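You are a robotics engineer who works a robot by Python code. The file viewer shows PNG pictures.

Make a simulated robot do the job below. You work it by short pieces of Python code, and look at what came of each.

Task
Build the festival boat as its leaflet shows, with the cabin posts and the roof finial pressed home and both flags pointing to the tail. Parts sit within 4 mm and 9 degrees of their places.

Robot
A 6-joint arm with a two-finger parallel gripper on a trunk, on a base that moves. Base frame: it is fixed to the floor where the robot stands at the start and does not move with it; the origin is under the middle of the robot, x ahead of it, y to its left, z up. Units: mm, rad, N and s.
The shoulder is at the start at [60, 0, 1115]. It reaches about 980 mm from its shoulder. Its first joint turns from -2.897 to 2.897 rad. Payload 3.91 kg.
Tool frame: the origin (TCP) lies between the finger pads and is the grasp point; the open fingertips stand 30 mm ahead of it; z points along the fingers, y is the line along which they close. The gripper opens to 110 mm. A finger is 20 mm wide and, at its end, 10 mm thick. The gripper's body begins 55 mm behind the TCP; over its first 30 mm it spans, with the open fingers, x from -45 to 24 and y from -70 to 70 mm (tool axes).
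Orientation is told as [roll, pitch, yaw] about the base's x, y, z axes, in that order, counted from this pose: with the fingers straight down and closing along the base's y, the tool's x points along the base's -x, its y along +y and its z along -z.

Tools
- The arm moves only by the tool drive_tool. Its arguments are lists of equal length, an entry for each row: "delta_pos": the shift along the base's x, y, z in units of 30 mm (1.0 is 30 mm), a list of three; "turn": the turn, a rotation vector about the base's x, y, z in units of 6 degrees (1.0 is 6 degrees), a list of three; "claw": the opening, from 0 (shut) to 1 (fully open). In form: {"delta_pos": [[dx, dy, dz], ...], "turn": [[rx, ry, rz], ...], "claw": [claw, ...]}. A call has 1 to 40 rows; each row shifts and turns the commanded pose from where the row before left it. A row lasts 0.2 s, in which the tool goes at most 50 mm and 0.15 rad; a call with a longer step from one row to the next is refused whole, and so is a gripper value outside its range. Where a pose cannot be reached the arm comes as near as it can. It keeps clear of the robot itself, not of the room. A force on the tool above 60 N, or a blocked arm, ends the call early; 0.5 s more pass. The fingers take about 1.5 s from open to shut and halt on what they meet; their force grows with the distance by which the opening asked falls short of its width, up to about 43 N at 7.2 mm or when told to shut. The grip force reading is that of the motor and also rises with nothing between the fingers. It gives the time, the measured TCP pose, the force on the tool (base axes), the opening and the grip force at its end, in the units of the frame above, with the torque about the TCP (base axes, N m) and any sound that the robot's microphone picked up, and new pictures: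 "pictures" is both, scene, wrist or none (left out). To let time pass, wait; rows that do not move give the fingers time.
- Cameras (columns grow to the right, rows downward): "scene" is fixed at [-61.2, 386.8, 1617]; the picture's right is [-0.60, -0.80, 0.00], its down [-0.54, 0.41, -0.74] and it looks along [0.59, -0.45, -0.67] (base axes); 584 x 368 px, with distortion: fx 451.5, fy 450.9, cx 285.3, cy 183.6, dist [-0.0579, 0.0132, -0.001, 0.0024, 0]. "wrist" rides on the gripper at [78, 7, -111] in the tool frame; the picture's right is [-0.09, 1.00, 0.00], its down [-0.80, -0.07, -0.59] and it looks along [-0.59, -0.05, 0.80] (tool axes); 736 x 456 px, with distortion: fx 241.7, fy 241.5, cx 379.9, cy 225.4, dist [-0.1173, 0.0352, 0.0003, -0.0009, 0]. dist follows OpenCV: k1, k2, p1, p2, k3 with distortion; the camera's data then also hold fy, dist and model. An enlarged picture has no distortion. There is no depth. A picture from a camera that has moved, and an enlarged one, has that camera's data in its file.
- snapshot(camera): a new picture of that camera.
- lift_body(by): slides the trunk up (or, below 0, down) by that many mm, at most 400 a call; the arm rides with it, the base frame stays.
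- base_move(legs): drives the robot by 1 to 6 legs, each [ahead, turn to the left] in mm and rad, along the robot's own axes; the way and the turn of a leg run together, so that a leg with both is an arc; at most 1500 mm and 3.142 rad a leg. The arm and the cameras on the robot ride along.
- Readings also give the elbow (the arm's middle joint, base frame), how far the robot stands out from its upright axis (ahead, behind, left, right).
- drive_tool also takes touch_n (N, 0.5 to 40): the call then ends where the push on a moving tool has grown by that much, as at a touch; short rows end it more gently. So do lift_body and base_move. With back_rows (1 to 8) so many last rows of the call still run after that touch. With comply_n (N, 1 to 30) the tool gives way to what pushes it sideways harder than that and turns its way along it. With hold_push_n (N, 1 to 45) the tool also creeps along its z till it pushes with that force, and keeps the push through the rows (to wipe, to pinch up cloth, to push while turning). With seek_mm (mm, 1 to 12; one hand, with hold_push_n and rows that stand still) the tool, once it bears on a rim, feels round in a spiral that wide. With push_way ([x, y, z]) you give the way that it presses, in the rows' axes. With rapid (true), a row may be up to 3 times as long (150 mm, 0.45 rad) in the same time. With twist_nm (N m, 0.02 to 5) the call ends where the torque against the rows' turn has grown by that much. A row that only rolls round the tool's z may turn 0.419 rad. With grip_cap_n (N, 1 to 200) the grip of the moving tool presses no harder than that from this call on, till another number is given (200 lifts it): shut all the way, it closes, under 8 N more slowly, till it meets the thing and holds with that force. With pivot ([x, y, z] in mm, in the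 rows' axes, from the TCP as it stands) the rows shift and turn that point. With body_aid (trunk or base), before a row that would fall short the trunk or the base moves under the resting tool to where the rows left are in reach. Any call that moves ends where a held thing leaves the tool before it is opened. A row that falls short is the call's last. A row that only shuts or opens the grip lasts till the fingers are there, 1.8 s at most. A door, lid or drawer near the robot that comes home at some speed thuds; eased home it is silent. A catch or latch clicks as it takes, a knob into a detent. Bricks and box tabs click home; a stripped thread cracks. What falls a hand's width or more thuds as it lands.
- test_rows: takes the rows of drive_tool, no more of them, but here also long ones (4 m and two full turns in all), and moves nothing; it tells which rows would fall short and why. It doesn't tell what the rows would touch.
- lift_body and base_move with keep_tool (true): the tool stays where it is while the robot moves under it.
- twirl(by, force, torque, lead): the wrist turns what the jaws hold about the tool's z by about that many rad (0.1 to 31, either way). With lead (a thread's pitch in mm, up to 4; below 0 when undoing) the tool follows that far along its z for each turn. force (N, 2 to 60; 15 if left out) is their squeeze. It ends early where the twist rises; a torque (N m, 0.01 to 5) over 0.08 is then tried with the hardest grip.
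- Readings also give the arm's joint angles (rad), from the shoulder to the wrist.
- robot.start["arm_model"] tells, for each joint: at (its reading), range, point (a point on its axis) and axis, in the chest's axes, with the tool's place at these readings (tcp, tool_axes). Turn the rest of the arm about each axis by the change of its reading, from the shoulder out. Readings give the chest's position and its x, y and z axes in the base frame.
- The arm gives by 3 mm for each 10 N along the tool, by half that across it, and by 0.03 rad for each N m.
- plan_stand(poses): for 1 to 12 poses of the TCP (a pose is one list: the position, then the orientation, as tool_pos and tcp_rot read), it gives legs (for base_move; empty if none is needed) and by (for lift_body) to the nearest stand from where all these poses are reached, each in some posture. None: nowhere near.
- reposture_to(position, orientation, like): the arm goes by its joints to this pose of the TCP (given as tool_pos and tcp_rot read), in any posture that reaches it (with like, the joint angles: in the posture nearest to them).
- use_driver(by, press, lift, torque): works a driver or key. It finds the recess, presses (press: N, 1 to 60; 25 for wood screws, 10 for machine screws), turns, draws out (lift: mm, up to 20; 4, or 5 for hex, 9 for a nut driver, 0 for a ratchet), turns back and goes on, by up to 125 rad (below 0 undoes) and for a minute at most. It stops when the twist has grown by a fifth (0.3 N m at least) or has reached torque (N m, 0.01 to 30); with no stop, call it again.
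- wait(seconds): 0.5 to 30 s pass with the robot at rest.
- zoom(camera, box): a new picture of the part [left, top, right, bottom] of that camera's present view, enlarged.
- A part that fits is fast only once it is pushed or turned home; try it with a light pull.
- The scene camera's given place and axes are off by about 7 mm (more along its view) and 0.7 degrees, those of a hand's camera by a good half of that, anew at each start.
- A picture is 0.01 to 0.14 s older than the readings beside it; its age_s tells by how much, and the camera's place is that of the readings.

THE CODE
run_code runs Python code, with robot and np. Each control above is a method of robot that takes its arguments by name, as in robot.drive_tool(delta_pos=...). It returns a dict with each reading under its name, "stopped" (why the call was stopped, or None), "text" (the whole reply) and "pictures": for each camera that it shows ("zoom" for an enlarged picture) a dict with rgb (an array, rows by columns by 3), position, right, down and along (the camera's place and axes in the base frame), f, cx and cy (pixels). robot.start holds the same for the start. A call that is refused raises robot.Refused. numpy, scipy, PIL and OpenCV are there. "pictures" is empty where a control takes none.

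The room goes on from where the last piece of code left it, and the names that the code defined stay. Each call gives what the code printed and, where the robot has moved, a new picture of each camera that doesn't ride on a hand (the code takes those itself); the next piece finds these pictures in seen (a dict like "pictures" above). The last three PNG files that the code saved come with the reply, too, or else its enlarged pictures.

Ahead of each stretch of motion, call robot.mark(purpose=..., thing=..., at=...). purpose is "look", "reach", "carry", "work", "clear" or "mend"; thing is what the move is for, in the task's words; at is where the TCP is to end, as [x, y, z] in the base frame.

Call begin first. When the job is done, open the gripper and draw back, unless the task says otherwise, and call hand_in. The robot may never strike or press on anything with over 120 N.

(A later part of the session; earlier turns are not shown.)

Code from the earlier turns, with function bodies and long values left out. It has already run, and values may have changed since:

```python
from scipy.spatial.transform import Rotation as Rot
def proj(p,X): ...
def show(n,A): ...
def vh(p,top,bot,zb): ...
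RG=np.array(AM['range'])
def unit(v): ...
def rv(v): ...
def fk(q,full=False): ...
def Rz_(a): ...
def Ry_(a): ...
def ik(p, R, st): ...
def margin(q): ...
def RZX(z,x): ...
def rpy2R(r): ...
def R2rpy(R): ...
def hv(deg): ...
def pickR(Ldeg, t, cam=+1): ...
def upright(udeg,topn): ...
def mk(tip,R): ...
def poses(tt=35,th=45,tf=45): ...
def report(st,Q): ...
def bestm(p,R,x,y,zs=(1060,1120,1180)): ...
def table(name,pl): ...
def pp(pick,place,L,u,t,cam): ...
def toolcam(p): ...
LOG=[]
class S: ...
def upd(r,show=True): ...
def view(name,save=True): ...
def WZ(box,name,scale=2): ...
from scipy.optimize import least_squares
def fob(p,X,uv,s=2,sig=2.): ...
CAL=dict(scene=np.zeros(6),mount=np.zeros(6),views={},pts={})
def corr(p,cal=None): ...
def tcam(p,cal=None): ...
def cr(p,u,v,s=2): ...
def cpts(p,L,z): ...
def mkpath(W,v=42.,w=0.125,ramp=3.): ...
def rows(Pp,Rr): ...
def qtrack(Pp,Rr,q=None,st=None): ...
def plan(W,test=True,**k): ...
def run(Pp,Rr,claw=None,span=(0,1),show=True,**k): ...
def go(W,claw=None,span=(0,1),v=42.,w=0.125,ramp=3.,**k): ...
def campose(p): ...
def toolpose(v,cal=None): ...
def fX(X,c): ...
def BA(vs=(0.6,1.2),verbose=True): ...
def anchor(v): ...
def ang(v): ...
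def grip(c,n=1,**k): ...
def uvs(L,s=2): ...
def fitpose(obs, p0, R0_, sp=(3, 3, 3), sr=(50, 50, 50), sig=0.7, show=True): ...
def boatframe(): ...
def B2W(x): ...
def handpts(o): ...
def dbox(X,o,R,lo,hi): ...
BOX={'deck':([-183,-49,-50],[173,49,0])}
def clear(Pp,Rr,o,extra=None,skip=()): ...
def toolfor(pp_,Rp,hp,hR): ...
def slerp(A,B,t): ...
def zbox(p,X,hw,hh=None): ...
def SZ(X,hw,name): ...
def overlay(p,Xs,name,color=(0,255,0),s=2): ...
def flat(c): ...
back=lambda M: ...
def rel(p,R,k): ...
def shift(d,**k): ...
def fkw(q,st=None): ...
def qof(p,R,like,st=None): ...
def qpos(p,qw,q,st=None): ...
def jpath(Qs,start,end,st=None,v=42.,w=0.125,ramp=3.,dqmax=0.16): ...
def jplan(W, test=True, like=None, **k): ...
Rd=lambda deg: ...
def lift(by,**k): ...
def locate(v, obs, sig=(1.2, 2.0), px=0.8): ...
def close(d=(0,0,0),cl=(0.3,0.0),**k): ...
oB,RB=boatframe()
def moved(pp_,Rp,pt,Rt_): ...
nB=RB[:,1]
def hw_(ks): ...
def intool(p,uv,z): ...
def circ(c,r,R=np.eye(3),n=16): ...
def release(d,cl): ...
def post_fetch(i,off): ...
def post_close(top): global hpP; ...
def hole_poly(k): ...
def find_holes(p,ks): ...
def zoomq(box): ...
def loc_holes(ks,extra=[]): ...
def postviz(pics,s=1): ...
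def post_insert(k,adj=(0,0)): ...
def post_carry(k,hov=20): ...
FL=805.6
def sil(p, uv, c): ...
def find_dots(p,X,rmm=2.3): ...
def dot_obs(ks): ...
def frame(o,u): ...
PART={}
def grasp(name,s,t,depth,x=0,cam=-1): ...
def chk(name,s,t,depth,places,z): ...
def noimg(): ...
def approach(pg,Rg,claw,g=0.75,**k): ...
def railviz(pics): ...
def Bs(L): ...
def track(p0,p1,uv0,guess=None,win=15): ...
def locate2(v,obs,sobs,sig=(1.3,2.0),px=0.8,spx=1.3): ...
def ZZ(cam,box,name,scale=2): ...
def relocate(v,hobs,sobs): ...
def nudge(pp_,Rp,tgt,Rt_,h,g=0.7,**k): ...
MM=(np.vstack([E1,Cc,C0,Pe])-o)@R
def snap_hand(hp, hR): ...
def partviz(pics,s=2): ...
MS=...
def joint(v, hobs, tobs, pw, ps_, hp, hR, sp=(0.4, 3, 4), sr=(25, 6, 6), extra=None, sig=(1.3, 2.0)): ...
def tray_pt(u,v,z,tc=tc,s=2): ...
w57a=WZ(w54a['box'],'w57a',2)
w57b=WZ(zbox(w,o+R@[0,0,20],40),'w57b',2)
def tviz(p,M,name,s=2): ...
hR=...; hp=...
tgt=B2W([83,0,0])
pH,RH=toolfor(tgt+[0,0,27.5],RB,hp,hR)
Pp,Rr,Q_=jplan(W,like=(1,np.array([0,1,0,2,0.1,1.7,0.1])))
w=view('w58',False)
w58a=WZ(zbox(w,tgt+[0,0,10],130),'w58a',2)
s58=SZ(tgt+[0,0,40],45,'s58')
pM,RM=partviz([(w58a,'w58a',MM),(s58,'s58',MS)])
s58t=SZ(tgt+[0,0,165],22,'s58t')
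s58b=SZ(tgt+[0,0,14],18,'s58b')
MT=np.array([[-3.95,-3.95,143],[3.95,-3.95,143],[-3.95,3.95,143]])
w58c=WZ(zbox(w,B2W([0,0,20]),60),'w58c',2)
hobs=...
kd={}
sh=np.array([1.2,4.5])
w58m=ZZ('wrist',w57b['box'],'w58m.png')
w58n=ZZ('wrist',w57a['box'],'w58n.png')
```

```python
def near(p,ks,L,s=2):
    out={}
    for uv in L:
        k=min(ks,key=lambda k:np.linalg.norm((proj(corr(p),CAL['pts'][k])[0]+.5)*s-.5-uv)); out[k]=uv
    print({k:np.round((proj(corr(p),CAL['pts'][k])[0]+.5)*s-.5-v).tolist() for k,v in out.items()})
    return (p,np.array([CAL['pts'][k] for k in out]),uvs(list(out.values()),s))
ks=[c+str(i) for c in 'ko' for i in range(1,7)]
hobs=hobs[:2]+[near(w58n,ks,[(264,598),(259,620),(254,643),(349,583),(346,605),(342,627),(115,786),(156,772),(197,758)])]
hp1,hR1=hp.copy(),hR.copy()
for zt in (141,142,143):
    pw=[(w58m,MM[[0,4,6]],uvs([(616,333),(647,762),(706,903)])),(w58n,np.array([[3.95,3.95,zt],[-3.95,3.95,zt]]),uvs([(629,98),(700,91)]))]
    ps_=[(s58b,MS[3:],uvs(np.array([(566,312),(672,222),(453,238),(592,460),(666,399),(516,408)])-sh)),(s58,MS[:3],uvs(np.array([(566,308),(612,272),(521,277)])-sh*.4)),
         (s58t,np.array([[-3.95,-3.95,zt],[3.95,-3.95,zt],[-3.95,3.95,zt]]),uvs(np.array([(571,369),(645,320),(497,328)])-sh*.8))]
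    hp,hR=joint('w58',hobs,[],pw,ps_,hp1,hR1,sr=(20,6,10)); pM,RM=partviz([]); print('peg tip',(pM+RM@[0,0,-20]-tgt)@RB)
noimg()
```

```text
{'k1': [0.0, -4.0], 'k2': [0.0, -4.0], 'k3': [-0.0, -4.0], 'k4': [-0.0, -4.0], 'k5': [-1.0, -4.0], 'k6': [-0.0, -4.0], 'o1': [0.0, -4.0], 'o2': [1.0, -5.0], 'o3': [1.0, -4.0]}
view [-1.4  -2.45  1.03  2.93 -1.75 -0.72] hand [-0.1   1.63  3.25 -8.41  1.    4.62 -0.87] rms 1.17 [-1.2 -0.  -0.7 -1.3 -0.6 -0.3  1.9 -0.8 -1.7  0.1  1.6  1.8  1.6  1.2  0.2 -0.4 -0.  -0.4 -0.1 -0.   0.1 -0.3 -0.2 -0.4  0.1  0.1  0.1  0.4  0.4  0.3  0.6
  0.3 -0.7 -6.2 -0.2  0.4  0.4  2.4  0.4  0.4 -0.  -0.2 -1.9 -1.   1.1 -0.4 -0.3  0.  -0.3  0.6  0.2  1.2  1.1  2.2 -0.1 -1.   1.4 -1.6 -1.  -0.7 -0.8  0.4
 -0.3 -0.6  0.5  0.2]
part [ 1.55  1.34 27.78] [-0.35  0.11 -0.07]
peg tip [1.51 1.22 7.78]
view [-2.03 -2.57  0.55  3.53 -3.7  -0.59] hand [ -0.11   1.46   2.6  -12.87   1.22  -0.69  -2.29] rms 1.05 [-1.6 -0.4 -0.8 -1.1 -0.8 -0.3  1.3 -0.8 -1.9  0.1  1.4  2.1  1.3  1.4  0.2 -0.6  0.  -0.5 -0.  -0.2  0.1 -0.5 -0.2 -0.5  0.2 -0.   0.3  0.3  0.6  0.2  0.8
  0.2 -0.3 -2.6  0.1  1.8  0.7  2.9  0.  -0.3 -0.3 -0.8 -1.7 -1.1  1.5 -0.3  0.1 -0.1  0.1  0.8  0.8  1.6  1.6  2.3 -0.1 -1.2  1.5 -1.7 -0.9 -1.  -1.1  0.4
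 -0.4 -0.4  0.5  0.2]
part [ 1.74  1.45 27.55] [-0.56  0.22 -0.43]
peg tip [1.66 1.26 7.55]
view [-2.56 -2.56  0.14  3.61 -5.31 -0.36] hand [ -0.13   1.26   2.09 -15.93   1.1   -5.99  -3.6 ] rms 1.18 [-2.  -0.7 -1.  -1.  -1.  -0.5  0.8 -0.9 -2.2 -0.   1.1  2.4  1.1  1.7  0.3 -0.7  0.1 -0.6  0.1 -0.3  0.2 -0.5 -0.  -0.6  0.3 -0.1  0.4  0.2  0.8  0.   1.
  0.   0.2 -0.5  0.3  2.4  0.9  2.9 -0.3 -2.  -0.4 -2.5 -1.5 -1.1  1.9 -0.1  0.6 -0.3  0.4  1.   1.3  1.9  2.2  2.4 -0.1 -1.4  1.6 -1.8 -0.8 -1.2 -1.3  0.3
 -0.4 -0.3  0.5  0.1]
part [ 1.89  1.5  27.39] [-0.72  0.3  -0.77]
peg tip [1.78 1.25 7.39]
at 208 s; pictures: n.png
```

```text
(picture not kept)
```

```python
zt=141.5
pw=[(w58m,MM[[0,4,6]],uvs([(616,333),(647,762),(706,903)])),(w58n,np.array([[3.95,3.95,zt],[-3.95,3.95,zt]]),uvs([(629,98),(700,91)]))]
ps_[2]=(s58t,np.array([[-3.95,-3.95,zt],[3.95,-3.95,zt],[-3.95,3.95,zt]]),ps_[2][2])
hp,hR=joint('w58',hobs,[],pw,ps_,hp1,hR1,sr=(20,6,10)); pM,RM=partviz([])
p_,R_=nudge(pM,RM,tgt,RB,22.8,g=0.75)
r=go([(p_,R_)],v=4,ramp=1.5,touch_n=3)
H,So=relocate('w59',hobs,[(p,X@hR.T+hp,uv) for p,X,uv in ps_])
pM,RM=partviz([]); print('peg tip',(pM+RM@[0,0,-20]-tgt)@RB)
s59b=ZZ('scene',s58b['box'],'s59b.png')
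```

```text
view [-1.71 -2.52  0.79  3.27 -2.72 -0.66] hand [ -0.11   1.54   2.93 -10.74   1.15   1.76  -1.59] rms 1.07 [-1.4 -0.2 -0.8 -1.2 -0.7 -0.3  1.6 -0.8 -1.8  0.1  1.5  1.9  1.4  1.3  0.2 -0.5  0.  -0.4 -0.1 -0.1  0.1 -0.4 -0.2 -0.4  0.1  0.   0.2  0.4  0.6  0.2  0.7
  0.2 -0.5 -4.4 -0.   1.1  0.6  2.6  0.2  0.1 -0.2 -0.5 -1.8 -1.   1.3 -0.3 -0.1 -0.  -0.1  0.7  0.5  1.4  1.4  2.3 -0.1 -1.1  1.4 -1.7 -1.  -0.9 -1.   0.4
 -0.3 -0.5  0.5  0.2]
part [ 1.64  1.39 27.67] [-0.46  0.17 -0.26]
t 208.6 stop: None p [626.5, 114.0, 940.6] rot [-0.014, 1.236, 0.224] F [0.3, -0.8, 0.7] M [-0.02, -0.01, 0.01] open 7.0 gf 42.9 q [-0.096, 0.85, 0.0, 1.735, 0.012, 1.792, 0.012] chest [220.2, 10.9, 1065.8]
  >> ["joints allow a turn about the tool's z of: [2.967, -2.967]"]
  read-cmd [0.94 2.69 0.09] [-6.06  1.28 -0.41]
w59 cam in tool [  79.54    6.77 -111.12] drot [-0.45 -0.75 -2.34]
w59 corr [-1.89 -1.68  1.33  8.5  -1.6  -0.94] n 24 rms 1.83 max 7.7 true-read [-1.22 -2.16  0.85]
part [ 0.13  0.58 23.59] [ 0.21 -0.29 -0.28]
peg tip [0.23 0.66 3.59]
at 209 s; pictures: scene, s59b.png
```

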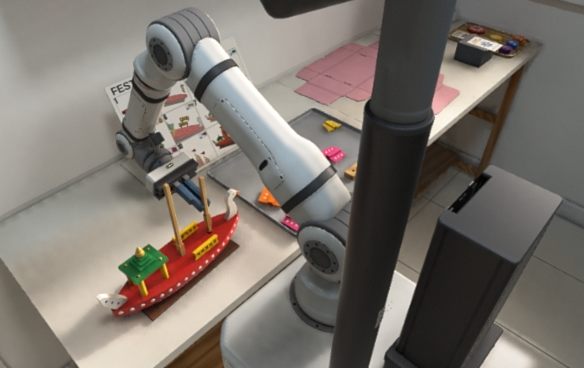

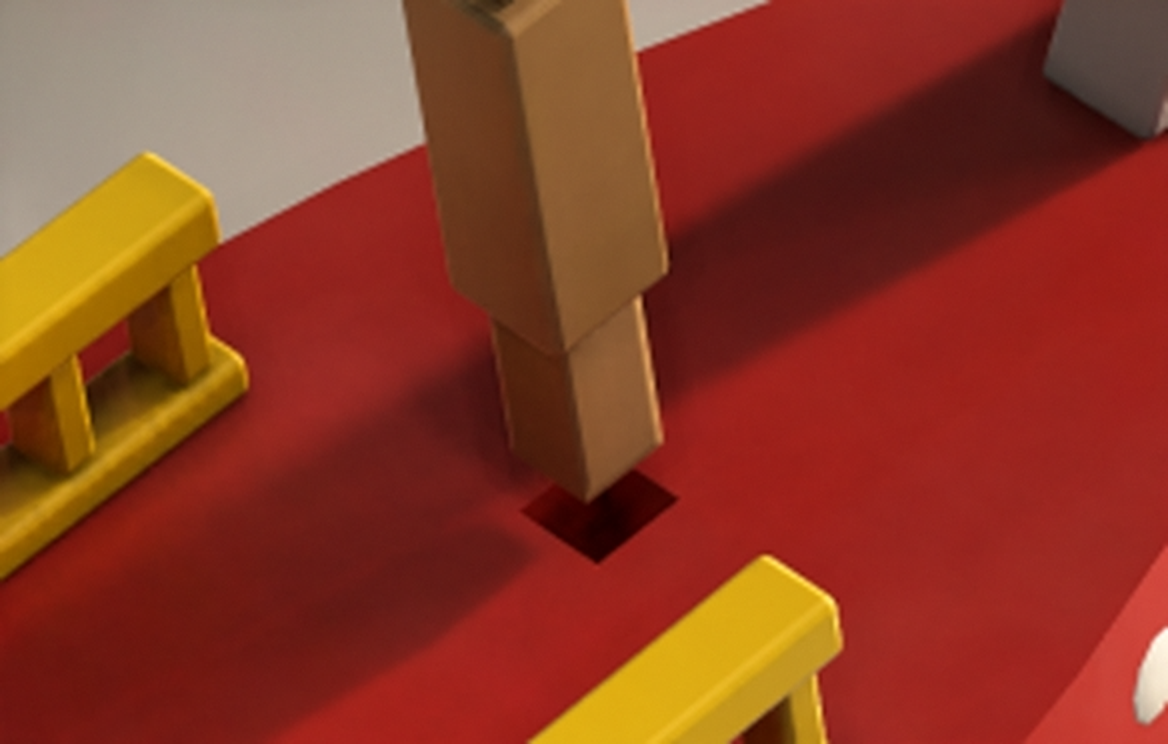

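```python
def resid(L,T=False):
    for p,X,uv in L: print(np.round((proj(corr(p),X@S.Rc.T+S.pc if T else X)-uv)*2,1).tolist())
resid(H); resid(So,True)
overlay(H[0][0],[hobs[0][1],hobs[1][1]],'w59c')
s59t=ZZ('scene',s58t['box'],'s59t.png'); s59t['view']='scene'; s59b['view']='scene'
```

```text
[[-1.5, -2.2], [-1.1, -1.7], [-1.5, 0.3], [3.6, -1.7], [-3.4, 1.2]]
[[3.4, 2.4], [3.3, 1.1]]
[[-0.0, -1.3], [-0.1, -1.0], [-0.3, -0.2], [-1.0, -0.8], [-0.9, -0.8], [5.6, 0.5], [1.1, 1.2], [1.8, 0.7], [1.9, 0.5]]
[[-3.9, 8.1], [1.4, 14.4], [5.2, 20.1]]
[[4.5, 0.5], [-1.7, 2.1]]
[[-1.5, -0.6], [-1.0, -3.5], [1.9, -1.5]]
at 209 s; pictures: w59c.png, s59t.png
```

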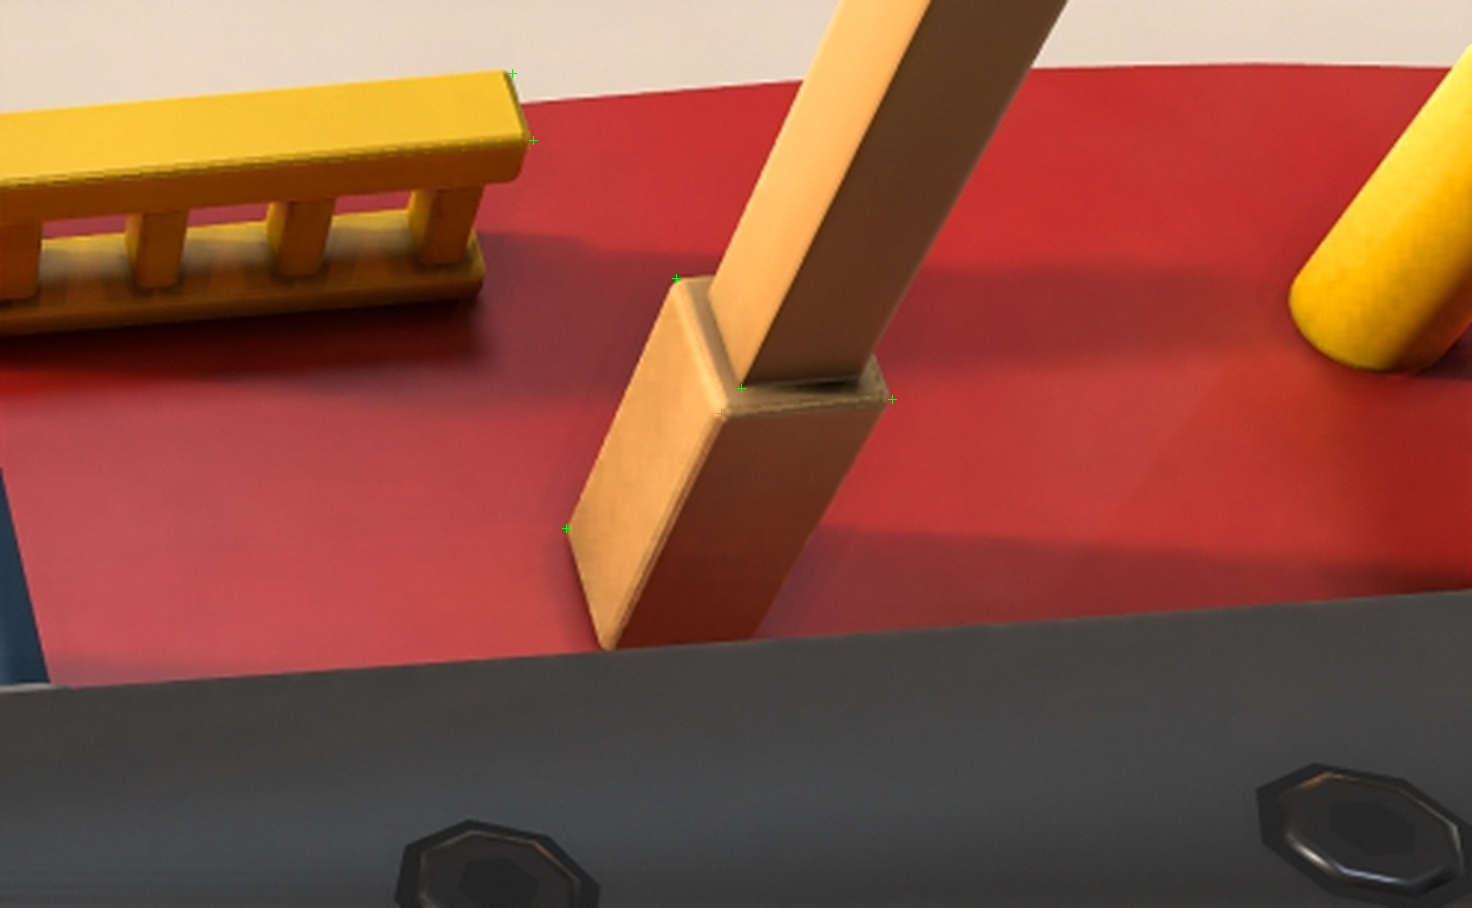

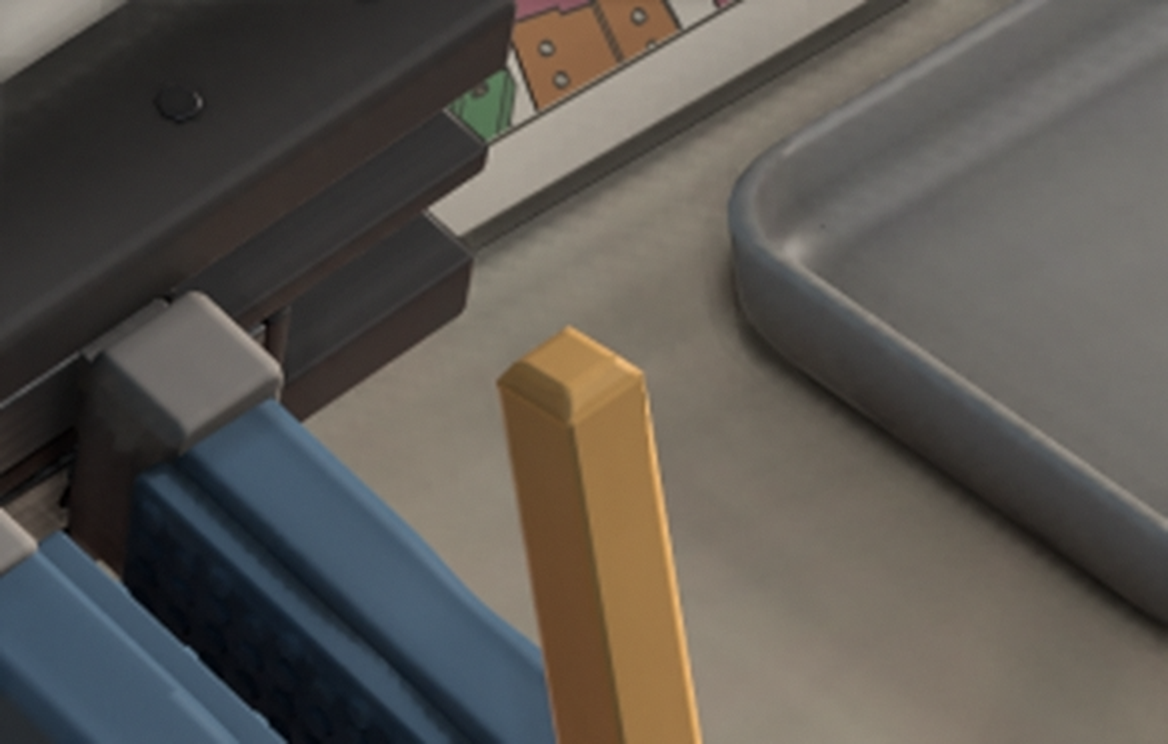

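```python
sh=np.array([0.3,4.0]); MS2=MS.copy(); MS2[6:,2]=-18.6
T=lambda X:np.array(X)@hR.T+hp
so=[(s59b,T(MS2[3:]),uvs(np.array([(563,355),(668,268),(450,281),(589,503),(663,442),(512,451)])-sh)),(s59t,T(ps_[2][1]+[0,0,-1.59]),uvs(np.array([(572,425),(646,376),(498,384)])-sh*.8))]
locate2('w59',H,so); pM,RM=partviz([]); print('peg tip',(pM+RM@[0,0,-20]-tgt)@RB); resid(H); resid(so,True); noimg()
```

```text
w59 corr [-2.91 -0.69  0.77  4.11 -4.89  0.69] n 25 rms 1.13 max 3.6 true-read [-0.47 -2.57  1.16]
part [ 0.43  0.93 24.01] [-0.03 -0.07 -0.33]
peg tip [0.45 0.92 4.01]
[[-2.0, -1.2], [-0.7, -1.3], [-1.0, -0.3], [3.1, -2.0], [-3.1, 0.9]]
[[3.2, 5.2], [3.2, 3.4]]
[[0.0, -0.9], [-0.1, -0.8], [-0.3, -0.0], [-0.8, -0.3], [-0.7, -0.4], [5.7, 0.9], [0.3, 1.0], [1.2, 0.6], [1.5, 0.5]]
[[-4.7, 0.8], [4.3, -1.0], [-0.1, 2.2], [-1.4, -0.9], [0.1, 0.4], [3.5, 2.4]]
[[-2.3, 0.9], [-0.7, -1.9], [1.6, -0.4]]
at 209 s; pictures: n.png
```

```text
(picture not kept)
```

```python
e=RB@[-0.35,-0.65,0]; p0=S.pc.copy()
D=[e+[0,0,-1.5],[0,0,-1.2],[0,0,-1.3],[0,0,-2],[0,0,-3.5],[0,0,-4.5],[0,0,-4.5],[0,0,-3],[0,0,-1.5],[0,0,-1],[0,0,-1],[0,0,-1],[0,0,-1]]
pr=S.p.copy()
r=robot.drive_tool(delta_pos=[(np.array(d)/30).tolist() for d in D],turn=[[0,0,0]]*len(D),claw=[0.]*len(D),touch_n=7); upd(r); print(r['text'].split('\n')[-3:], S.p-pr)
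S.pc=S.p+(p0-pr); S.Rc=S.R.copy()
s60=ZZ('scene',s58b['box'],'s60.png')
```

```text
t 211.5 stop: stopped in row 12: the force on the tool changed by as much as was asked; the commanded pose now lies on the row's line, as far along as the tool got p [624.7, 114.1, 917.7] rot [-0.015, 1.239, 0.223] F [0.1, -0.4, 1.2] M [-0.04, 0.04, 0.03] open 7.0 gf 43.3 q [-0.098, 0.895, 0.0, 1.724, 0.012, 1.758, 0.012] chest [220.2, 10.8, 1065.7]
['chest position: [220.2, 10.8, 1065.7]', 'chest axes: [[0.9879, 0.1551, -0.0001], [-0.1551, 0.9879, 0.0], [0.0001, 0.0, 1.0]]', "stopped in row 12: the force on the tool changed by as much as was asked; the commanded pose now lies on the row's line, as far along as the tool got"] [ -1.8   0.1 -22.9]
at 211 s; pictures: scene, s60.png
```

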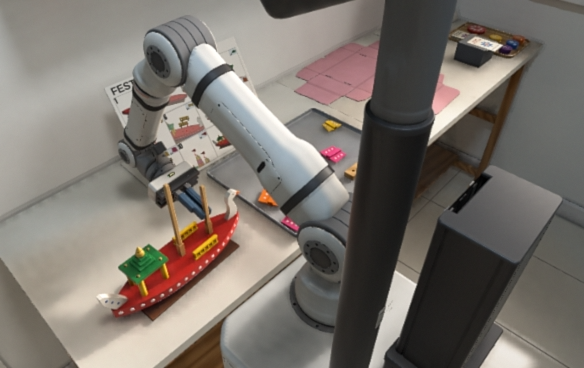

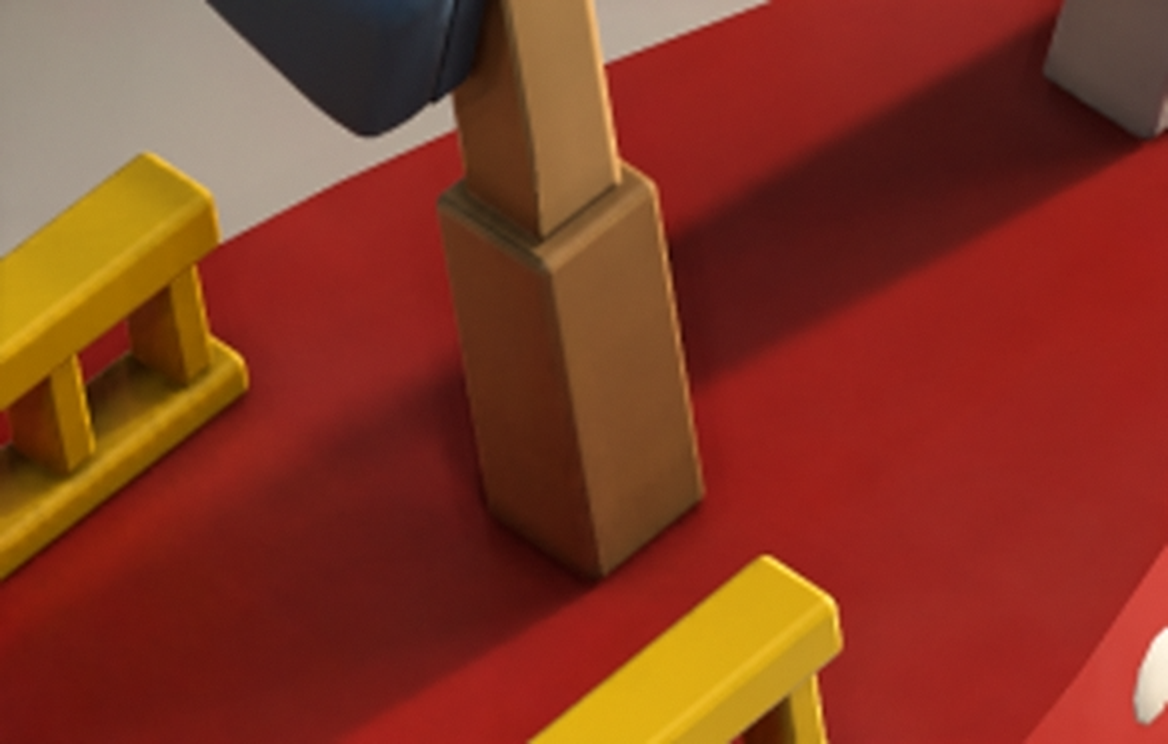

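```python
Q=np.array([l['joint angles'] for l in LOG]); print(len(Q)); 
for l in LOG[::1]:
    q=l['joint angles']
    if q[5]<0.3: print(l['time_s'],q,l['tool_pos'])
print([(j['range']) for j in robot.start['arm_model']['joints']] if 'joints' in robot.start['arm_model'] else robot.start['arm_model'])
```

```text
86
26.5 [0.742, 0.641, 0.0, 1.951, 0.607, 0.297, -1.063] [761.1, -257.5, 986.4]
28.4 [0.744, 0.641, 0.0, 1.95, 0.607, 0.297, -1.063] [760.8, -258.0, 876.7]
30.7 [0.723, 0.735, 0.0, 1.923, 0.754, 0.222, -1.204] [773.8, -256.7, 835.3]
31.8 [0.724, 0.731, 0.0, 1.923, 0.744, 0.225, -1.194] [772.9, -257.8, 837.1]
123.2 [0.81, 0.515, 0.0, 2.367, -0.005, 0.258, -0.86] [565.4, -199.8, 842.9]
124.2 [0.806, 0.531, 0.0, 2.368, -0.007, 0.241, -0.855] [565.9, -198.1, 837.6]
125.2 [0.806, 0.532, 0.0, 2.368, -0.007, 0.241, -0.853] [566.0, -198.0, 837.1]
159.8 [1.065, 0.77, 0.0, 1.831, 0.654, 0.283, -1.121] [668.6, -422.3, 837.8]
161.0 [1.065, 0.771, 0.0, 1.833, 0.656, 0.283, -1.122] [668.8, -421.8, 836.4]
{'at': [1.03376, 0.19338, 0.0, 1.98584, -0.00017, 0.9622, -1.03358], 'range': [[-2.86234, 2.86234], [-1.46608, 2.05949], [0.0, 0.0], [0.03491, 2.56563], [-2.86234, 2.86234], [-2.00713, 2.00713], [-3.00197, 3.00197]], 'point': [[60.0, 0.0, -159.8], [60.0, 0.0, 0.2], [71.8, -19.8, 117.9], [118.3, -97.9, 385.4], [179.0, -199.9, 348.8], [284.6, -377.3, 204.9], [284.6, -377.3, 134.9]], 'axis': [[0.0, 0.0, -1.0], [0.8592, 0.5116, 0.0], [0.0, 0.0, 0.0], [0.8592, 0.5116, 0.0], [0.4198, -0.705, -0.5716], [0.8592, 0.5116, -0.0001], [0.0, -0.0001, -1.0]], 'slides': [False, False, False, False, False, False, False], 'tcp': [284.6, -377.3, -0.1], 'tool_axes': [[-1.0, 0.0, 0.0], [0.0, 1.0, -0.0001], [0.0, -0.0001, -1.0]]}
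at 211 s; pictures: none, as the robot has not moved
```

```python
JOB=[('orange',0,205+30+4,65),('pink2',0,205+25+4,120),('yel1',0,205+20+4,165),('pink1',83,145+25+4,60),('yel2',83,145+20+4,105),('flag1',0,209,187),('flag2',83,149,127)]
def mq(q):
    m=np.minimum(q-RG[:,0],RG[:,1]-q); m[2]=9; m[3]=min(m[3],q[3]-0.4); return '%.2f(j%d)'%(m.min(),m.argmin()+1)
for t in (20,27):
  for z in (1066,1110,1145,1180):
    print('t',t,'z',z); st=S.st[:3]+(z,)
    for name,b,z1,z2 in JOB:
        s=12 if 'flag' in name else 0
        pg,Rg=grasp(name,s,t,FL+9); o,R=PART[name]; hp_,hR_=Rg.T@(o-pg),Rg.T@R
        c=ik(pg,Rg,st); out=[' '.join('%s %s'%(np.round(q[4:],1),mq(q)) for q in c)]
        for zz in (z1,):
            q=ik(*toolfor(B2W([b,0,zz]),RB,hp_,hR_),st)[0]; out.append('%s %s'%(np.round(q[5],2),mq(q)))
        print('  ',name,' | '.join(out))
```

```text
t 20 z 1066
   orange [-1.9  0.3  2.7] 0.09(j4) [ 1.3 -0.3 -0.5] 0.09(j4) | 2.09 -0.08(j6)
   pink2 [ 0.2  1.  -2.7] 0.33(j7) [-2.9 -1.   0.5] -0.05(j5) | 2.08 -0.07(j6)
   yel1 [-0.9  0.5  2.2] 0.41(j4) [ 2.3 -0.5 -0.9] 0.41(j4) | 2.07 -0.06(j6)
   pink1 [-0.4  0.5  2.9] 0.11(j7) [ 2.7 -0.5 -0.2] 0.12(j5) | 1.96 0.05(j6)
   yel2 [-0.2  1.5  2.5] 0.24(j4) [ 2.9 -1.5 -0.7] -0.05(j5) | 1.95 0.06(j6)
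   flag1 [-1.2  0.3  2. ] 0.38(j4) [ 2.  -0.3 -1.2] 0.38(j4) | 2.06 -0.05(j6)
   flag2 [-0.4  1.   2.3] 0.66(j7) [ 2.8 -1.  -0.8] 0.09(j5) | 1.93 0.07(j6)
t 20 z 1110
   orange [-2.2  0.3  3. ] -0.04(j7) [ 0.9 -0.3 -0.1] 0.11(j4) | 2.0 0.00(j6)
   pink2 [ 0.2  1.  -2.7] 0.31(j7) [-2.9 -1.   0.4] -0.04(j5) | 1.99 0.01(j6)
   yel1 [-1.   0.4  2.4] 0.42(j4) [ 2.1 -0.4 -0.7] 0.42(j4) | 1.98 0.02(j6)
   pink1 [-0.5  0.4  3. ] 0.01(j7) [ 2.6 -0.4 -0.1] 0.19(j4) | 1.88 0.13(j6)
   yel2 [-0.2  1.4  2.5] 0.21(j4) [ 2.9 -1.4 -0.6] -0.05(j5) | 1.87 0.14(j6)
   flag1 [-1.5  0.3  2.3] 0.39(j4) [ 1.6 -0.3 -0.8] 0.39(j4) | 1.97 0.04(j6)
   flag2 [-0.4  0.9  2.4] 0.63(j7) [ 2.8 -0.9 -0.8] 0.11(j5) | 1.86 0.15(j6)
t 20 z 1145
   orange [-2.4  0.4 -3.1] -0.06(j7) [ 0.7 -0.4  0.1] 0.14(j4) | 1.94 0.07(j6)
   pink2 [ 0.2  0.9 -2.7] 0.30(j7) [-2.9 -0.9  0.4] -0.03(j5) | 1.93 0.08(j6)
   yel1 [-1.2  0.4  2.5] 0.44(j4) [ 2.  -0.4 -0.6] 0.44(j4) | 1.92 0.09(j6)
   pink1 [-0.6  0.4  3.1] -0.10(j7) [ 2.6 -0.4 -0. ] 0.21(j4) | 1.82 0.19(j6)
   yel2 [-0.2  1.4  2.5] 0.15(j4) [ 2.9 -1.4 -0.6] -0.05(j5) | 1.81 0.20(j6)
   flag1 [-1.8  0.3  2.6] 0.42(j4) [ 1.4 -0.3 -0.6] 0.42(j4) | 1.91 0.10(j6)
   flag2 [-0.4  0.9  2.4] 0.60(j7) [ 2.7 -0.9 -0.7] 0.12(j5) | 1.8 0.21(j6)
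t 20 z 1180
   orange [-2.5  0.4 -2.9] 0.06(j7) [ 0.6 -0.4  0.2] 0.17(j4) | 1.88 0.13(j6)
   pink2 [ 0.3  0.9 -2.7] 0.28(j7) [-2.9 -0.9  0.4] -0.02(j5) | 1.87 0.14(j6)
   yel1 [-1.3  0.4  2.7] 0.30(j7) [ 1.8 -0.4 -0.4] 0.48(j4) | 1.86 0.15(j6)
   pink1 [-0.7  0.3 -3.1] -0.06(j7) [ 2.4 -0.3  0.1] 0.25(j4) | 1.76 0.24(j6)
   yel2 [-0.2  1.4  2.5] 0.06(j4) [ 2.9 -1.4 -0.6] -0.05(j5) | 1.76 0.25(j6)
   flag1 [-2.   0.3  2.8] 0.21(j7) [ 1.2 -0.3 -0.4] 0.45(j4) | 1.85 0.16(j6)
   flag2 [-0.4  0.8  2.4] 0.58(j7) [ 2.7 -0.8 -0.7] 0.14(j5) | 1.74 0.26(j6)
t 27 z 1066
   orange [-2.1  0.4  3. ] 0.05(j4) [ 1.1 -0.4 -0.2] 0.05(j4) | 2.01 -0.00(j6)
   pink2 [ 0.3  1.2 -2.7] 0.29(j7) [-2.9 -1.2  0.4] -0.00(j5) | 2.0 0.01(j6)
   yel1 [-1.1  0.5  2.5] 0.40(j4) [ 2.1 -0.5 -0.7] 0.40(j4) | 1.99 0.02(j6)
   pink1 [-0.4  0.7  2.9] 0.07(j7) [ 2.7 -0.7 -0.2] 0.13(j5) | 1.87 0.14(j6)
   yel2  | 1.86 0.15(j6)
   flag1 [-1.6  0.4  2.5] 0.33(j4) [ 1.5 -0.4 -0.7] 0.33(j4) | 1.97 0.04(j6)
   flag2 [-0.5  1.1  2.4] 0.58(j7) [ 2.7 -1.1 -0.7] 0.18(j5) | 1.84 0.16(j6)
t 27 z 1110
   orange [-2.3  0.5 -3.1] -0.10(j7) [ 0.9 -0.5  0. ] 0.07(j4) | 1.92 0.09(j6)
   pink2 [ 0.3  1.1 -2.7] 0.28(j7) [-2.9 -1.1  0.4] 0.00(j5) | 1.91 0.10(j6)
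   yel1 [-1.2  0.5  2.6] 0.39(j7) [ 1.9 -0.5 -0.5] 0.42(j4) | 1.9 0.11(j6)
   pink1 [-0.5  0.6  3. ] -0.01(j7) [ 2.7 -0.6 -0.1] 0.19(j5) | 1.78 0.22(j6)
   yel2  | 1.77 0.23(j6)
   flag1 [-1.9  0.4  2.7] 0.28(j7) [ 1.3 -0.4 -0.4] 0.35(j4) | 1.88 0.13(j6)
   flag2 [-0.5  1.   2.4] 0.55(j7) [ 2.7 -1.  -0.7] 0.19(j5) | 1.76 0.25(j6)
t 27 z 1145
   orange [-2.4  0.5 -3. ] 0.03(j7) [ 0.7 -0.5  0.2] 0.10(j4) | 1.85 0.16(j6)
   pink2 [ 0.3  1.1 -2.7] 0.26(j7) [-2.9 -1.1  0.4] 0.01(j5) | 1.84 0.17(j6)
   yel1 [-1.3  0.5  2.7] 0.26(j7) [ 1.8 -0.5 -0.4] 0.44(j4) | 1.83 0.18(j6)
   pink1 [-0.5  0.5  3.1] -0.08(j7) [ 2.6 -0.5 -0.1] 0.25(j5) | 1.72 0.29(j6)
   yel2  | 1.71 0.30(j6)
   flag1 [-2.   0.4  2.9] 0.12(j7) [ 1.1 -0.4 -0.3] 0.37(j4) | 1.81 0.19(j6)
   flag2 [-0.5  1.   2.5] 0.53(j7) [ 2.7 -1.  -0.7] 0.20(j5) | 1.7 0.31(j6)
t 27 z 1180
   orange [-2.5  0.6 -2.9] 0.11(j7) [ 0.7 -0.6  0.3] 0.14(j4) | 1.78 0.23(j6)
   pink2 [ 0.3  1.1 -2.8] 0.25(j7) [-2.8 -1.1  0.4] 0.02(j5) | 1.77 0.24(j6)
   yel1 [-1.4  0.5  2.9] 0.14(j7) [ 1.7 -0.5 -0.3] 0.47(j4) | 1.76 0.24(j6)
   pink1 [-0.6  0.5 -3.1] -0.13(j7) [ 2.6 -0.5  0. ] 0.31(j5) | 1.66 0.35(j6)
   yel2  | 1.65 0.36(j6)
   flag1 [-2.1  0.4  3. ] -0.01(j7) [ 1.  -0.4 -0.1] 0.41(j4) | 1.75 0.26(j6)
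   flag2 [-0.5  0.9  2.5] 0.51(j7) [ 2.6 -0.9 -0.7] 0.22(j5) | 1.64 0.37(j6)
at 211 s; pictures: none, as the robot has not moved
```

```python
BOX['mastS']=([77,-6,0],[89,6,145])
pg,Rg=grasp('orange',0,21,FL+8.8)
p0=S.pc.copy(); bk=p0+38*nB+[0,0,10]
W=[(bk,S.Rc),(np.array([690,20,960.]),0.4),(pg+[0,0,60],0.95),(pg+[0,0,14],Rg)]
Pp,Rr,Q_=jplan(W,like=(1,np.array([0,1,0,2,-1.9,0.3,2.7])),dqmax=0.2)
clear(Pp,Rr,20)
print(np.round(Pp[::2]));print(Q_[::3])
```

```text
rows 26 min margin 0.04 min|q6| 0.27 end q [ 0.33  0.46  0.    2.48 -1.77  0.27  2.58]
every row is in reach
close: {('finger', 'mastS'): (3.7, 0), ('wrist', 'leaf'): (26.2, 3), ('finger', 'head'): (20.0, 8), ('cam', 'mastS'): (-0.5, 18), ('cam', 'head'): (14.0, 26), ('finger', 'table'): (22.4, 26)}
[[624. 112. 919.]
 [650. 118. 925.]
 [660. 107. 933.]
 [661.  87. 938.]
 [665.  68. 944.]
 [672.  50. 951.]
 [681.  33. 957.]
 [691.  18. 960.]
 [697.  -8. 956.]
 [690. -44. 946.]
 [667. -77. 931.]
 [641. -95. 914.]
 [636. -98. 887.]
 [635. -98. 860.]]
[[-0.1   0.89  0.    1.73  0.01  1.76  0.01]
 [-0.1   0.91  0.    1.61 -0.02  1.83  0.06]
 [-0.12  0.81  0.    1.71 -0.19  1.68  0.3 ]
 [-0.13  0.7   0.    1.82 -0.37  1.52  0.56]
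 [-0.15  0.6   0.    1.94 -0.57  1.34  0.85]
 [-0.14  0.51  0.    2.07 -0.81  1.13  1.2 ]
 [-0.03  0.43  0.    2.27 -1.12  0.85  1.64]
 [ 0.16  0.35  0.    2.46 -1.45  0.56  2.12]
 [ 0.31  0.38  0.    2.51 -1.73  0.31  2.52]]
at 211 s; pictures: scene
```

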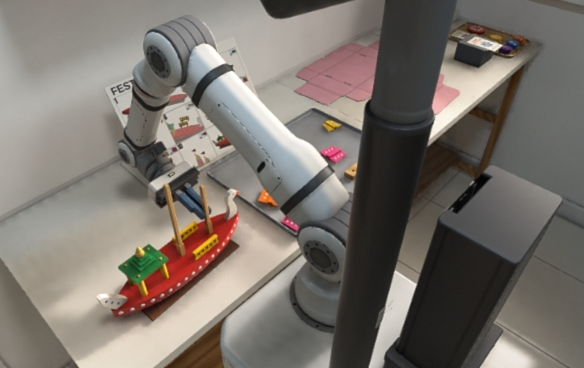

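```python
Hh=handpts(7); X=Hh['cam']@S.Rc.T+S.pc
sz=SZ(X.mean(0)*0.5+0.5*(S.pc-70*S.Rc[:,2]),62,'sz'); overlay(sz,[X,Hh['body']@S.Rc.T+S.pc],'sz')
```

```text
at 211 s; pictures: sz.png
```

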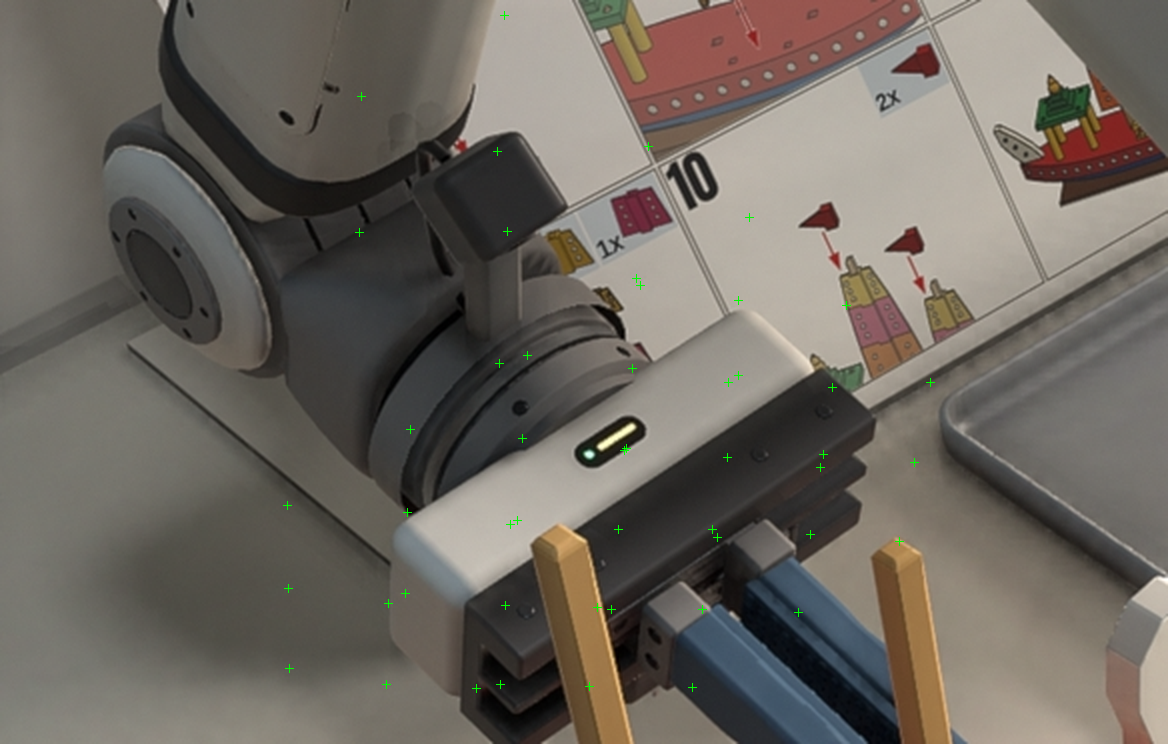

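```python
_hp=handpts
def handpts(o):
    P_=_hp(o); P_['cam']=np.array([(84+x,7+y,-119+z) for x in(-40,-17,0,17) for y in(-14,0,14) for z in(-17,0,17)]); return P_
W=[(bk,S.Rc),(np.array([690,-30,955.]),0.35),(np.array([668,-112,925.]),0.78),(pg+[0,0,45],0.97),(pg+[0,0,14],Rg)]
Pp,Rr,Q_=jplan(W,like=(1,np.array([0,1,0,2,-1.9,0.3,2.7])),dqmax=0.2)
clear(Pp,Rr,20); clear([pg],[Rg],20)
print(np.round(Pp[::2]));print(Q_[::3])
```

```text
rows 25 min margin 0.05 min|q6| 0.27 end q [ 0.33  0.46  0.    2.48 -1.77  0.27  2.58]
every row is in reach
close: {('finger', 'mastS'): (3.7, 0), ('wrist', 'leaf'): (26.0, 3), ('finger', 'head'): (20.4, 7), ('cam', 'head'): (20.6, 25), ('finger', 'table'): (22.4, 25)}
close: {('finger', 'table'): (8.4, 0), ('cam', 'head'): (19.3, 0)}
[[ 624.  112.  919.]
 [ 650.  118.  925.]
 [ 663.   98.  932.]
 [ 668.   68.  937.]
 [ 674.   37.  943.]
 [ 681.    6.  949.]
 [ 689.  -25.  955.]
 [ 694.  -56.  956.]
 [ 692.  -86.  954.]
 [ 683. -107.  944.]
 [ 666. -112.  922.]
 [ 639. -101.  897.]
 [ 635.  -98.  867.]]
[[-0.1   0.89  0.    1.73  0.01  1.76  0.01]
 [-0.09  0.91  0.    1.61 -0.02  1.83  0.06]
 [-0.07  0.81  0.    1.7  -0.19  1.68  0.31]
 [-0.04  0.71  0.    1.8  -0.38  1.51  0.58]
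 [-0.01  0.61  0.    1.92 -0.59  1.33  0.87]
 [ 0.05  0.52  0.    2.07 -0.84  1.1   1.24]
 [ 0.13  0.43  0.    2.27 -1.16  0.82  1.7 ]
 [ 0.24  0.38  0.    2.45 -1.53  0.49  2.23]
 [ 0.33  0.44  0.    2.49 -1.76  0.28  2.57]]
at 211 s; pictures: scene
```

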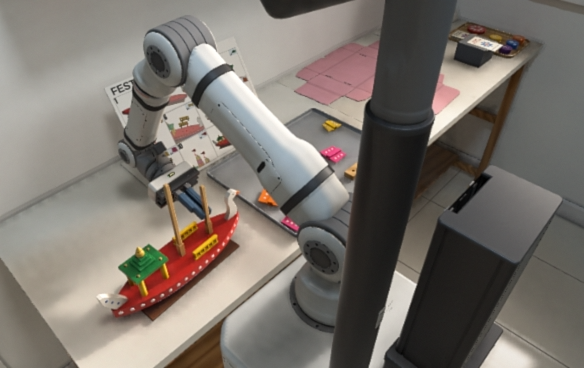

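```python
robot.mark(purpose='clear',thing='short mast',at=[float(x) for x in S.p])
grip(0.18)
robot.mark(purpose='reach',thing='orange sail',at=[float(x) for x in pg])
r=run(Pp,Rr)
w=view('w61',False); anchor('w61'); o,R=PART['orange']
w61a=WZ(zbox(w,o,110),'w61a',2); overlay(w61a,[[CAL['pts']['o%d'%i] for i in range(1,7)]],'w61a')
```

```text
t 212.1 stop: None p [624.4, 114.0, 916.9] rot [-0.015, 1.236, 0.233] F [-0.3, 0.0, 0.0] M [-0.01, -0.04, 0.0] open 19.8 gf 0.0 q [-0.103, 0.895, 0.0, 1.726, 0.009, 1.756, 0.01] chest [220.3, 10.8, 1065.8]
  >> ['mean force: [0.0, 0.11, 0.54]', "joints allow a turn about the tool's z of: [2.967, -2.967]"]
t 217.4 stop: None p [636.3, -95.7, 857.6] rot [-0.003, -0.369, -1.005] F [0.2, 0.7, -0.5] M [0.01, 0.0, 0.04] open 19.8 gf 0.1 q [0.325, 0.475, 0.0, 2.478, -1.792, 0.281, 2.604] chest [220.3, 10.9, 1065.8]
  >> ["joints allow a turn about the tool's z of: [0.349, -5.585]"]
  read-cmd [ 1.11  2.38 -2.39] [-3.59  1.04  4.41]
w61 cam in tool [  78.24    6.64 -111.55] drot [ 1.21 -1.81 -2.18]
at 217 s; pictures: scene, w61a.png
```

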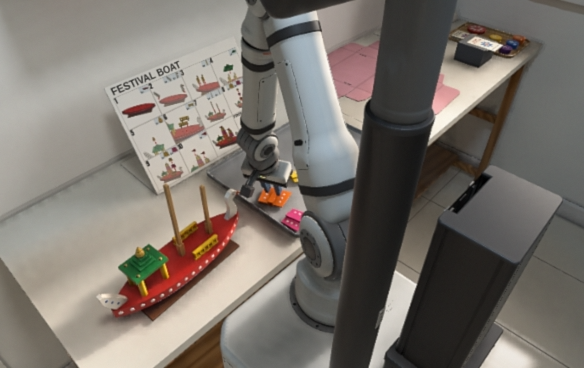

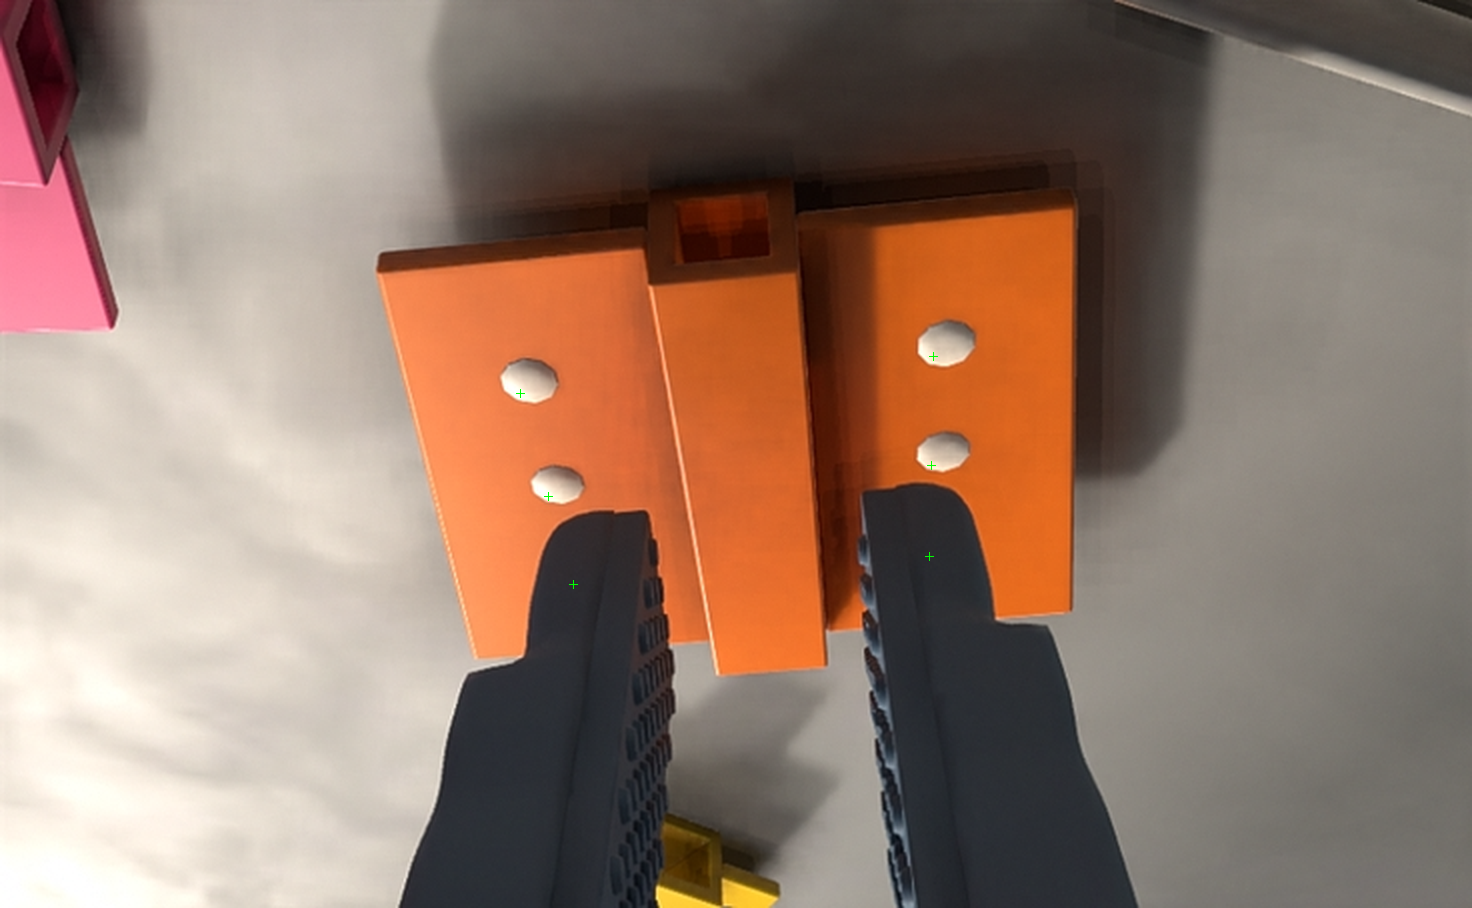

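```python
def smodel(L,wt,wb,dx,dz,a=6.5,th=1.5,hh=4.2,dy=1.8):
    h=L/2; M={}
    for sx,n in((1,'L'),(-1,'R')):
        for sy,f in((1,'u'),(-1,'d')):
            M['tT'+n+f]=(sx*a,sy*a,h); M['tB'+n+f]=(sx*a,sy*a,-h); M['wT'+n+f]=(sx*wt,sy*th,h); M['wB'+n+f]=(sx*wb,sy*th,-h); M['hT'+n+f]=(sx*hh,sy*hh,h); M['hB'+n+f]=(sx*hh,sy*hh,-h)
            M['jT'+n+f]=(sx*a,sy*th,h); M['jB'+n+f]=(sx*a,sy*th,-h)
            for i,z in enumerate((dz,0,-dz)): M['d%d'%i+n+f]=(sx*dx,sy*dy,z)
    return {k:np.array(v,float) for k,v in M.items()}
ob=dict(tTLu=(651,285),tTRu=(799,272),tTLd=(650,190),tTRd=(793,179),tBLu=(718,676),tBRu=(827,665),wTLu=(378,272),wTRu=(1075,205),wTLd=(379,254),wTRd=(1074,188),wBLu=(474,659),wBRu=(1073,610),
        hTLd=(675,198),hTRd=(766,192),hTRu=(771,256),hTLu=(681,263),d0Lu=(529,381),d1Lu=(557,485),d0Ru=(946,343),d1Ru=(943,451))
tc=tcam(w61a); a0,A0=S.Rc.T@(o-S.pc),S.Rc.T@R
def res(x):
    M=smodel(60,*x[6:]); X=np.array([M[k] for k in ob])@(A0@rv(x[3:6]*1e-3)).T+a0+A0@x[:3]
    return (proj(tc,X)-uvs(list(ob.values()))).ravel()
s=least_squares(res,np.r_[np.zeros(6),30,35,21,15,6.5,1.5,4.2,1.8]); print(np.round(s.x,2),np.round(s.fun*2,1)); print(R,o)
```

```text
[ -1.51   0.34   2.57 -20.66  -1.78   5.76  32.31  37.69  21.02  15.15   6.71   1.19   4.29   1.39] [ 0.2  0.1  0.2 -0.7  0.2 -0.9 -1.8 -3.5 -0.1 -1.2 -0.9  1.  -0.6 -1.6  1.4 -0.8  0.6 -0.7 -1.5 -0.8 -0.9  0.3 -0.9 -0.1  1.   5.3  0.9  2.5  0.2 -0.2 -3.6
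  1.6  1.2 -0.1  1.6 -0.1  1.8 -0.1  0.9  0.1]
[[-0.85  0.   -0.53]
 [-0.53  0.    0.85]
 [ 0.    1.    0.  ]] [ 640.9  -107.19  812.1 ]
at 217 s; pictures: none, as the robot has not moved
```

```python
def res(x):
    M=smodel(60,*x[6:]); X=np.array([M[k] for k in ob])@(A0@rv(x[3:6]*1e-3)).T+a0+A0@x[:3]
    return np.r_[(proj(tc,X)-uvs(list(ob.values()))).ravel()/0.7,x[3]/4,x[5]/4]
s=least_squares(res,s.x,loss='soft_l1'); print(np.round(s.x,2),np.round(s.fun*1.4,1)); 
aa,AA=a0+A0@s.x[:3],A0@rv(s.x[3:6]*1e-3); print('sail world',S.pc+S.Rc@aa,ang((S.Rc@AA)[:,2]),'S.pc-read',S.pc-S.p)
```

```text
[-1.37 -2.25  0.12 -1.2   0.52  2.79 33.17 38.3  21.47 15.19  6.92  1.25  4.41  1.57] [-0.9 -0.2 -0.1 -1.1 -0.   0.6 -1.5 -2.  -0.8 -1.3  0.1  0.9 -0.8 -1.1  1.4 -0.3  0.6 -0.2 -1.6 -0.2 -0.4  0.  -0.4  0.2  0.8  6.5  0.8  3.8 -0.3 -0.3 -4.3
  1.5  1.2 -0.2  1.4 -0.2  1.4 -0.   1.2  0.2 -0.4  1. ]
sail world [ 642.   -106.36  809.85] 122.13270620665428 S.pc-read [-0.27  0.2   0.57]
at 217 s; pictures: none, as the robot has not moved
```

```python
SM={'orange':smodel(60,33.1,38.2,21.4,15.1,6.9,1.25,4.4,1.6)}
def regrasp(aa,AA,t,ycorner,s=0,g=0.8):
    # part pose in tool -> commanded tool pose
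    o_,R_=S.pc+S.Rc@aa,S.Rc@AA; u_=R_[:,2].copy(); u_[2]=0; Rg=pickR(ang(u_),t,-1); tip=o_+R_[:,2]*s+[0,0,ycorner+10*np.sin(np.radians(t))]; pg=tip-30*Rg[:,2]
    e=pg-S.pc; print('move',e,'rot',Rot.from_matrix(Rg@S.Rc.T).as_rotvec()*1000); e[:2]*=g
    return S.pc+e,slerp(S.Rc,Rg,g),o_,R_
p_,R_,oS,RS=regrasp(aa,AA,21,2.1)
r=go([(p_,R_)],v=5,ramp=1.5,touch_n=3)
w=view('w62',False); w62a=WZ(w61a['box'],'w62a',2)
hp,hR=S.Rc.T@(oS-S.pc),S.Rc.T@RS; tviz(w62a,[SM['orange'][k] for k in ob],'w62a')
```

```text
move [  0.25  -1.76 -14.63] rot [ 3.38  2.01 -4.21]
t 218.8 stop: None p [635.8, -97.6, 844.7] rot [-0.004, -0.372, -1.014] F [0.2, 0.2, -0.3] M [0.0, 0.02, 0.02] open 19.8 gf 0.0 q [0.328, 0.517, 0.0, 2.473, -1.909, 0.293, 2.73] chest [220.2, 10.8, 1065.8]
  >> ["joints allow a turn about the tool's z of: [0.349, -5.76]"]
  read-cmd [-0.43 -0.7   1.16] [-5.95  0.66 -6.31]
w62 cam in tool [  77.19    6.15 -111.4 ] drot [-1.53 -2.62 -0.27]
[[654, 384], [812, 369], [654, 279], [804, 265], [725, 766], [840, 757], [364, 367], [1107, 297], [367, 348], [1103, 278], [470, 748], [1097, 698], [681, 295], [778, 286], [782, 352], [682, 362], [528, 477], [558, 579], [968, 437], [964, 544]]
at 219 s; pictures: scene, w62a.png
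```

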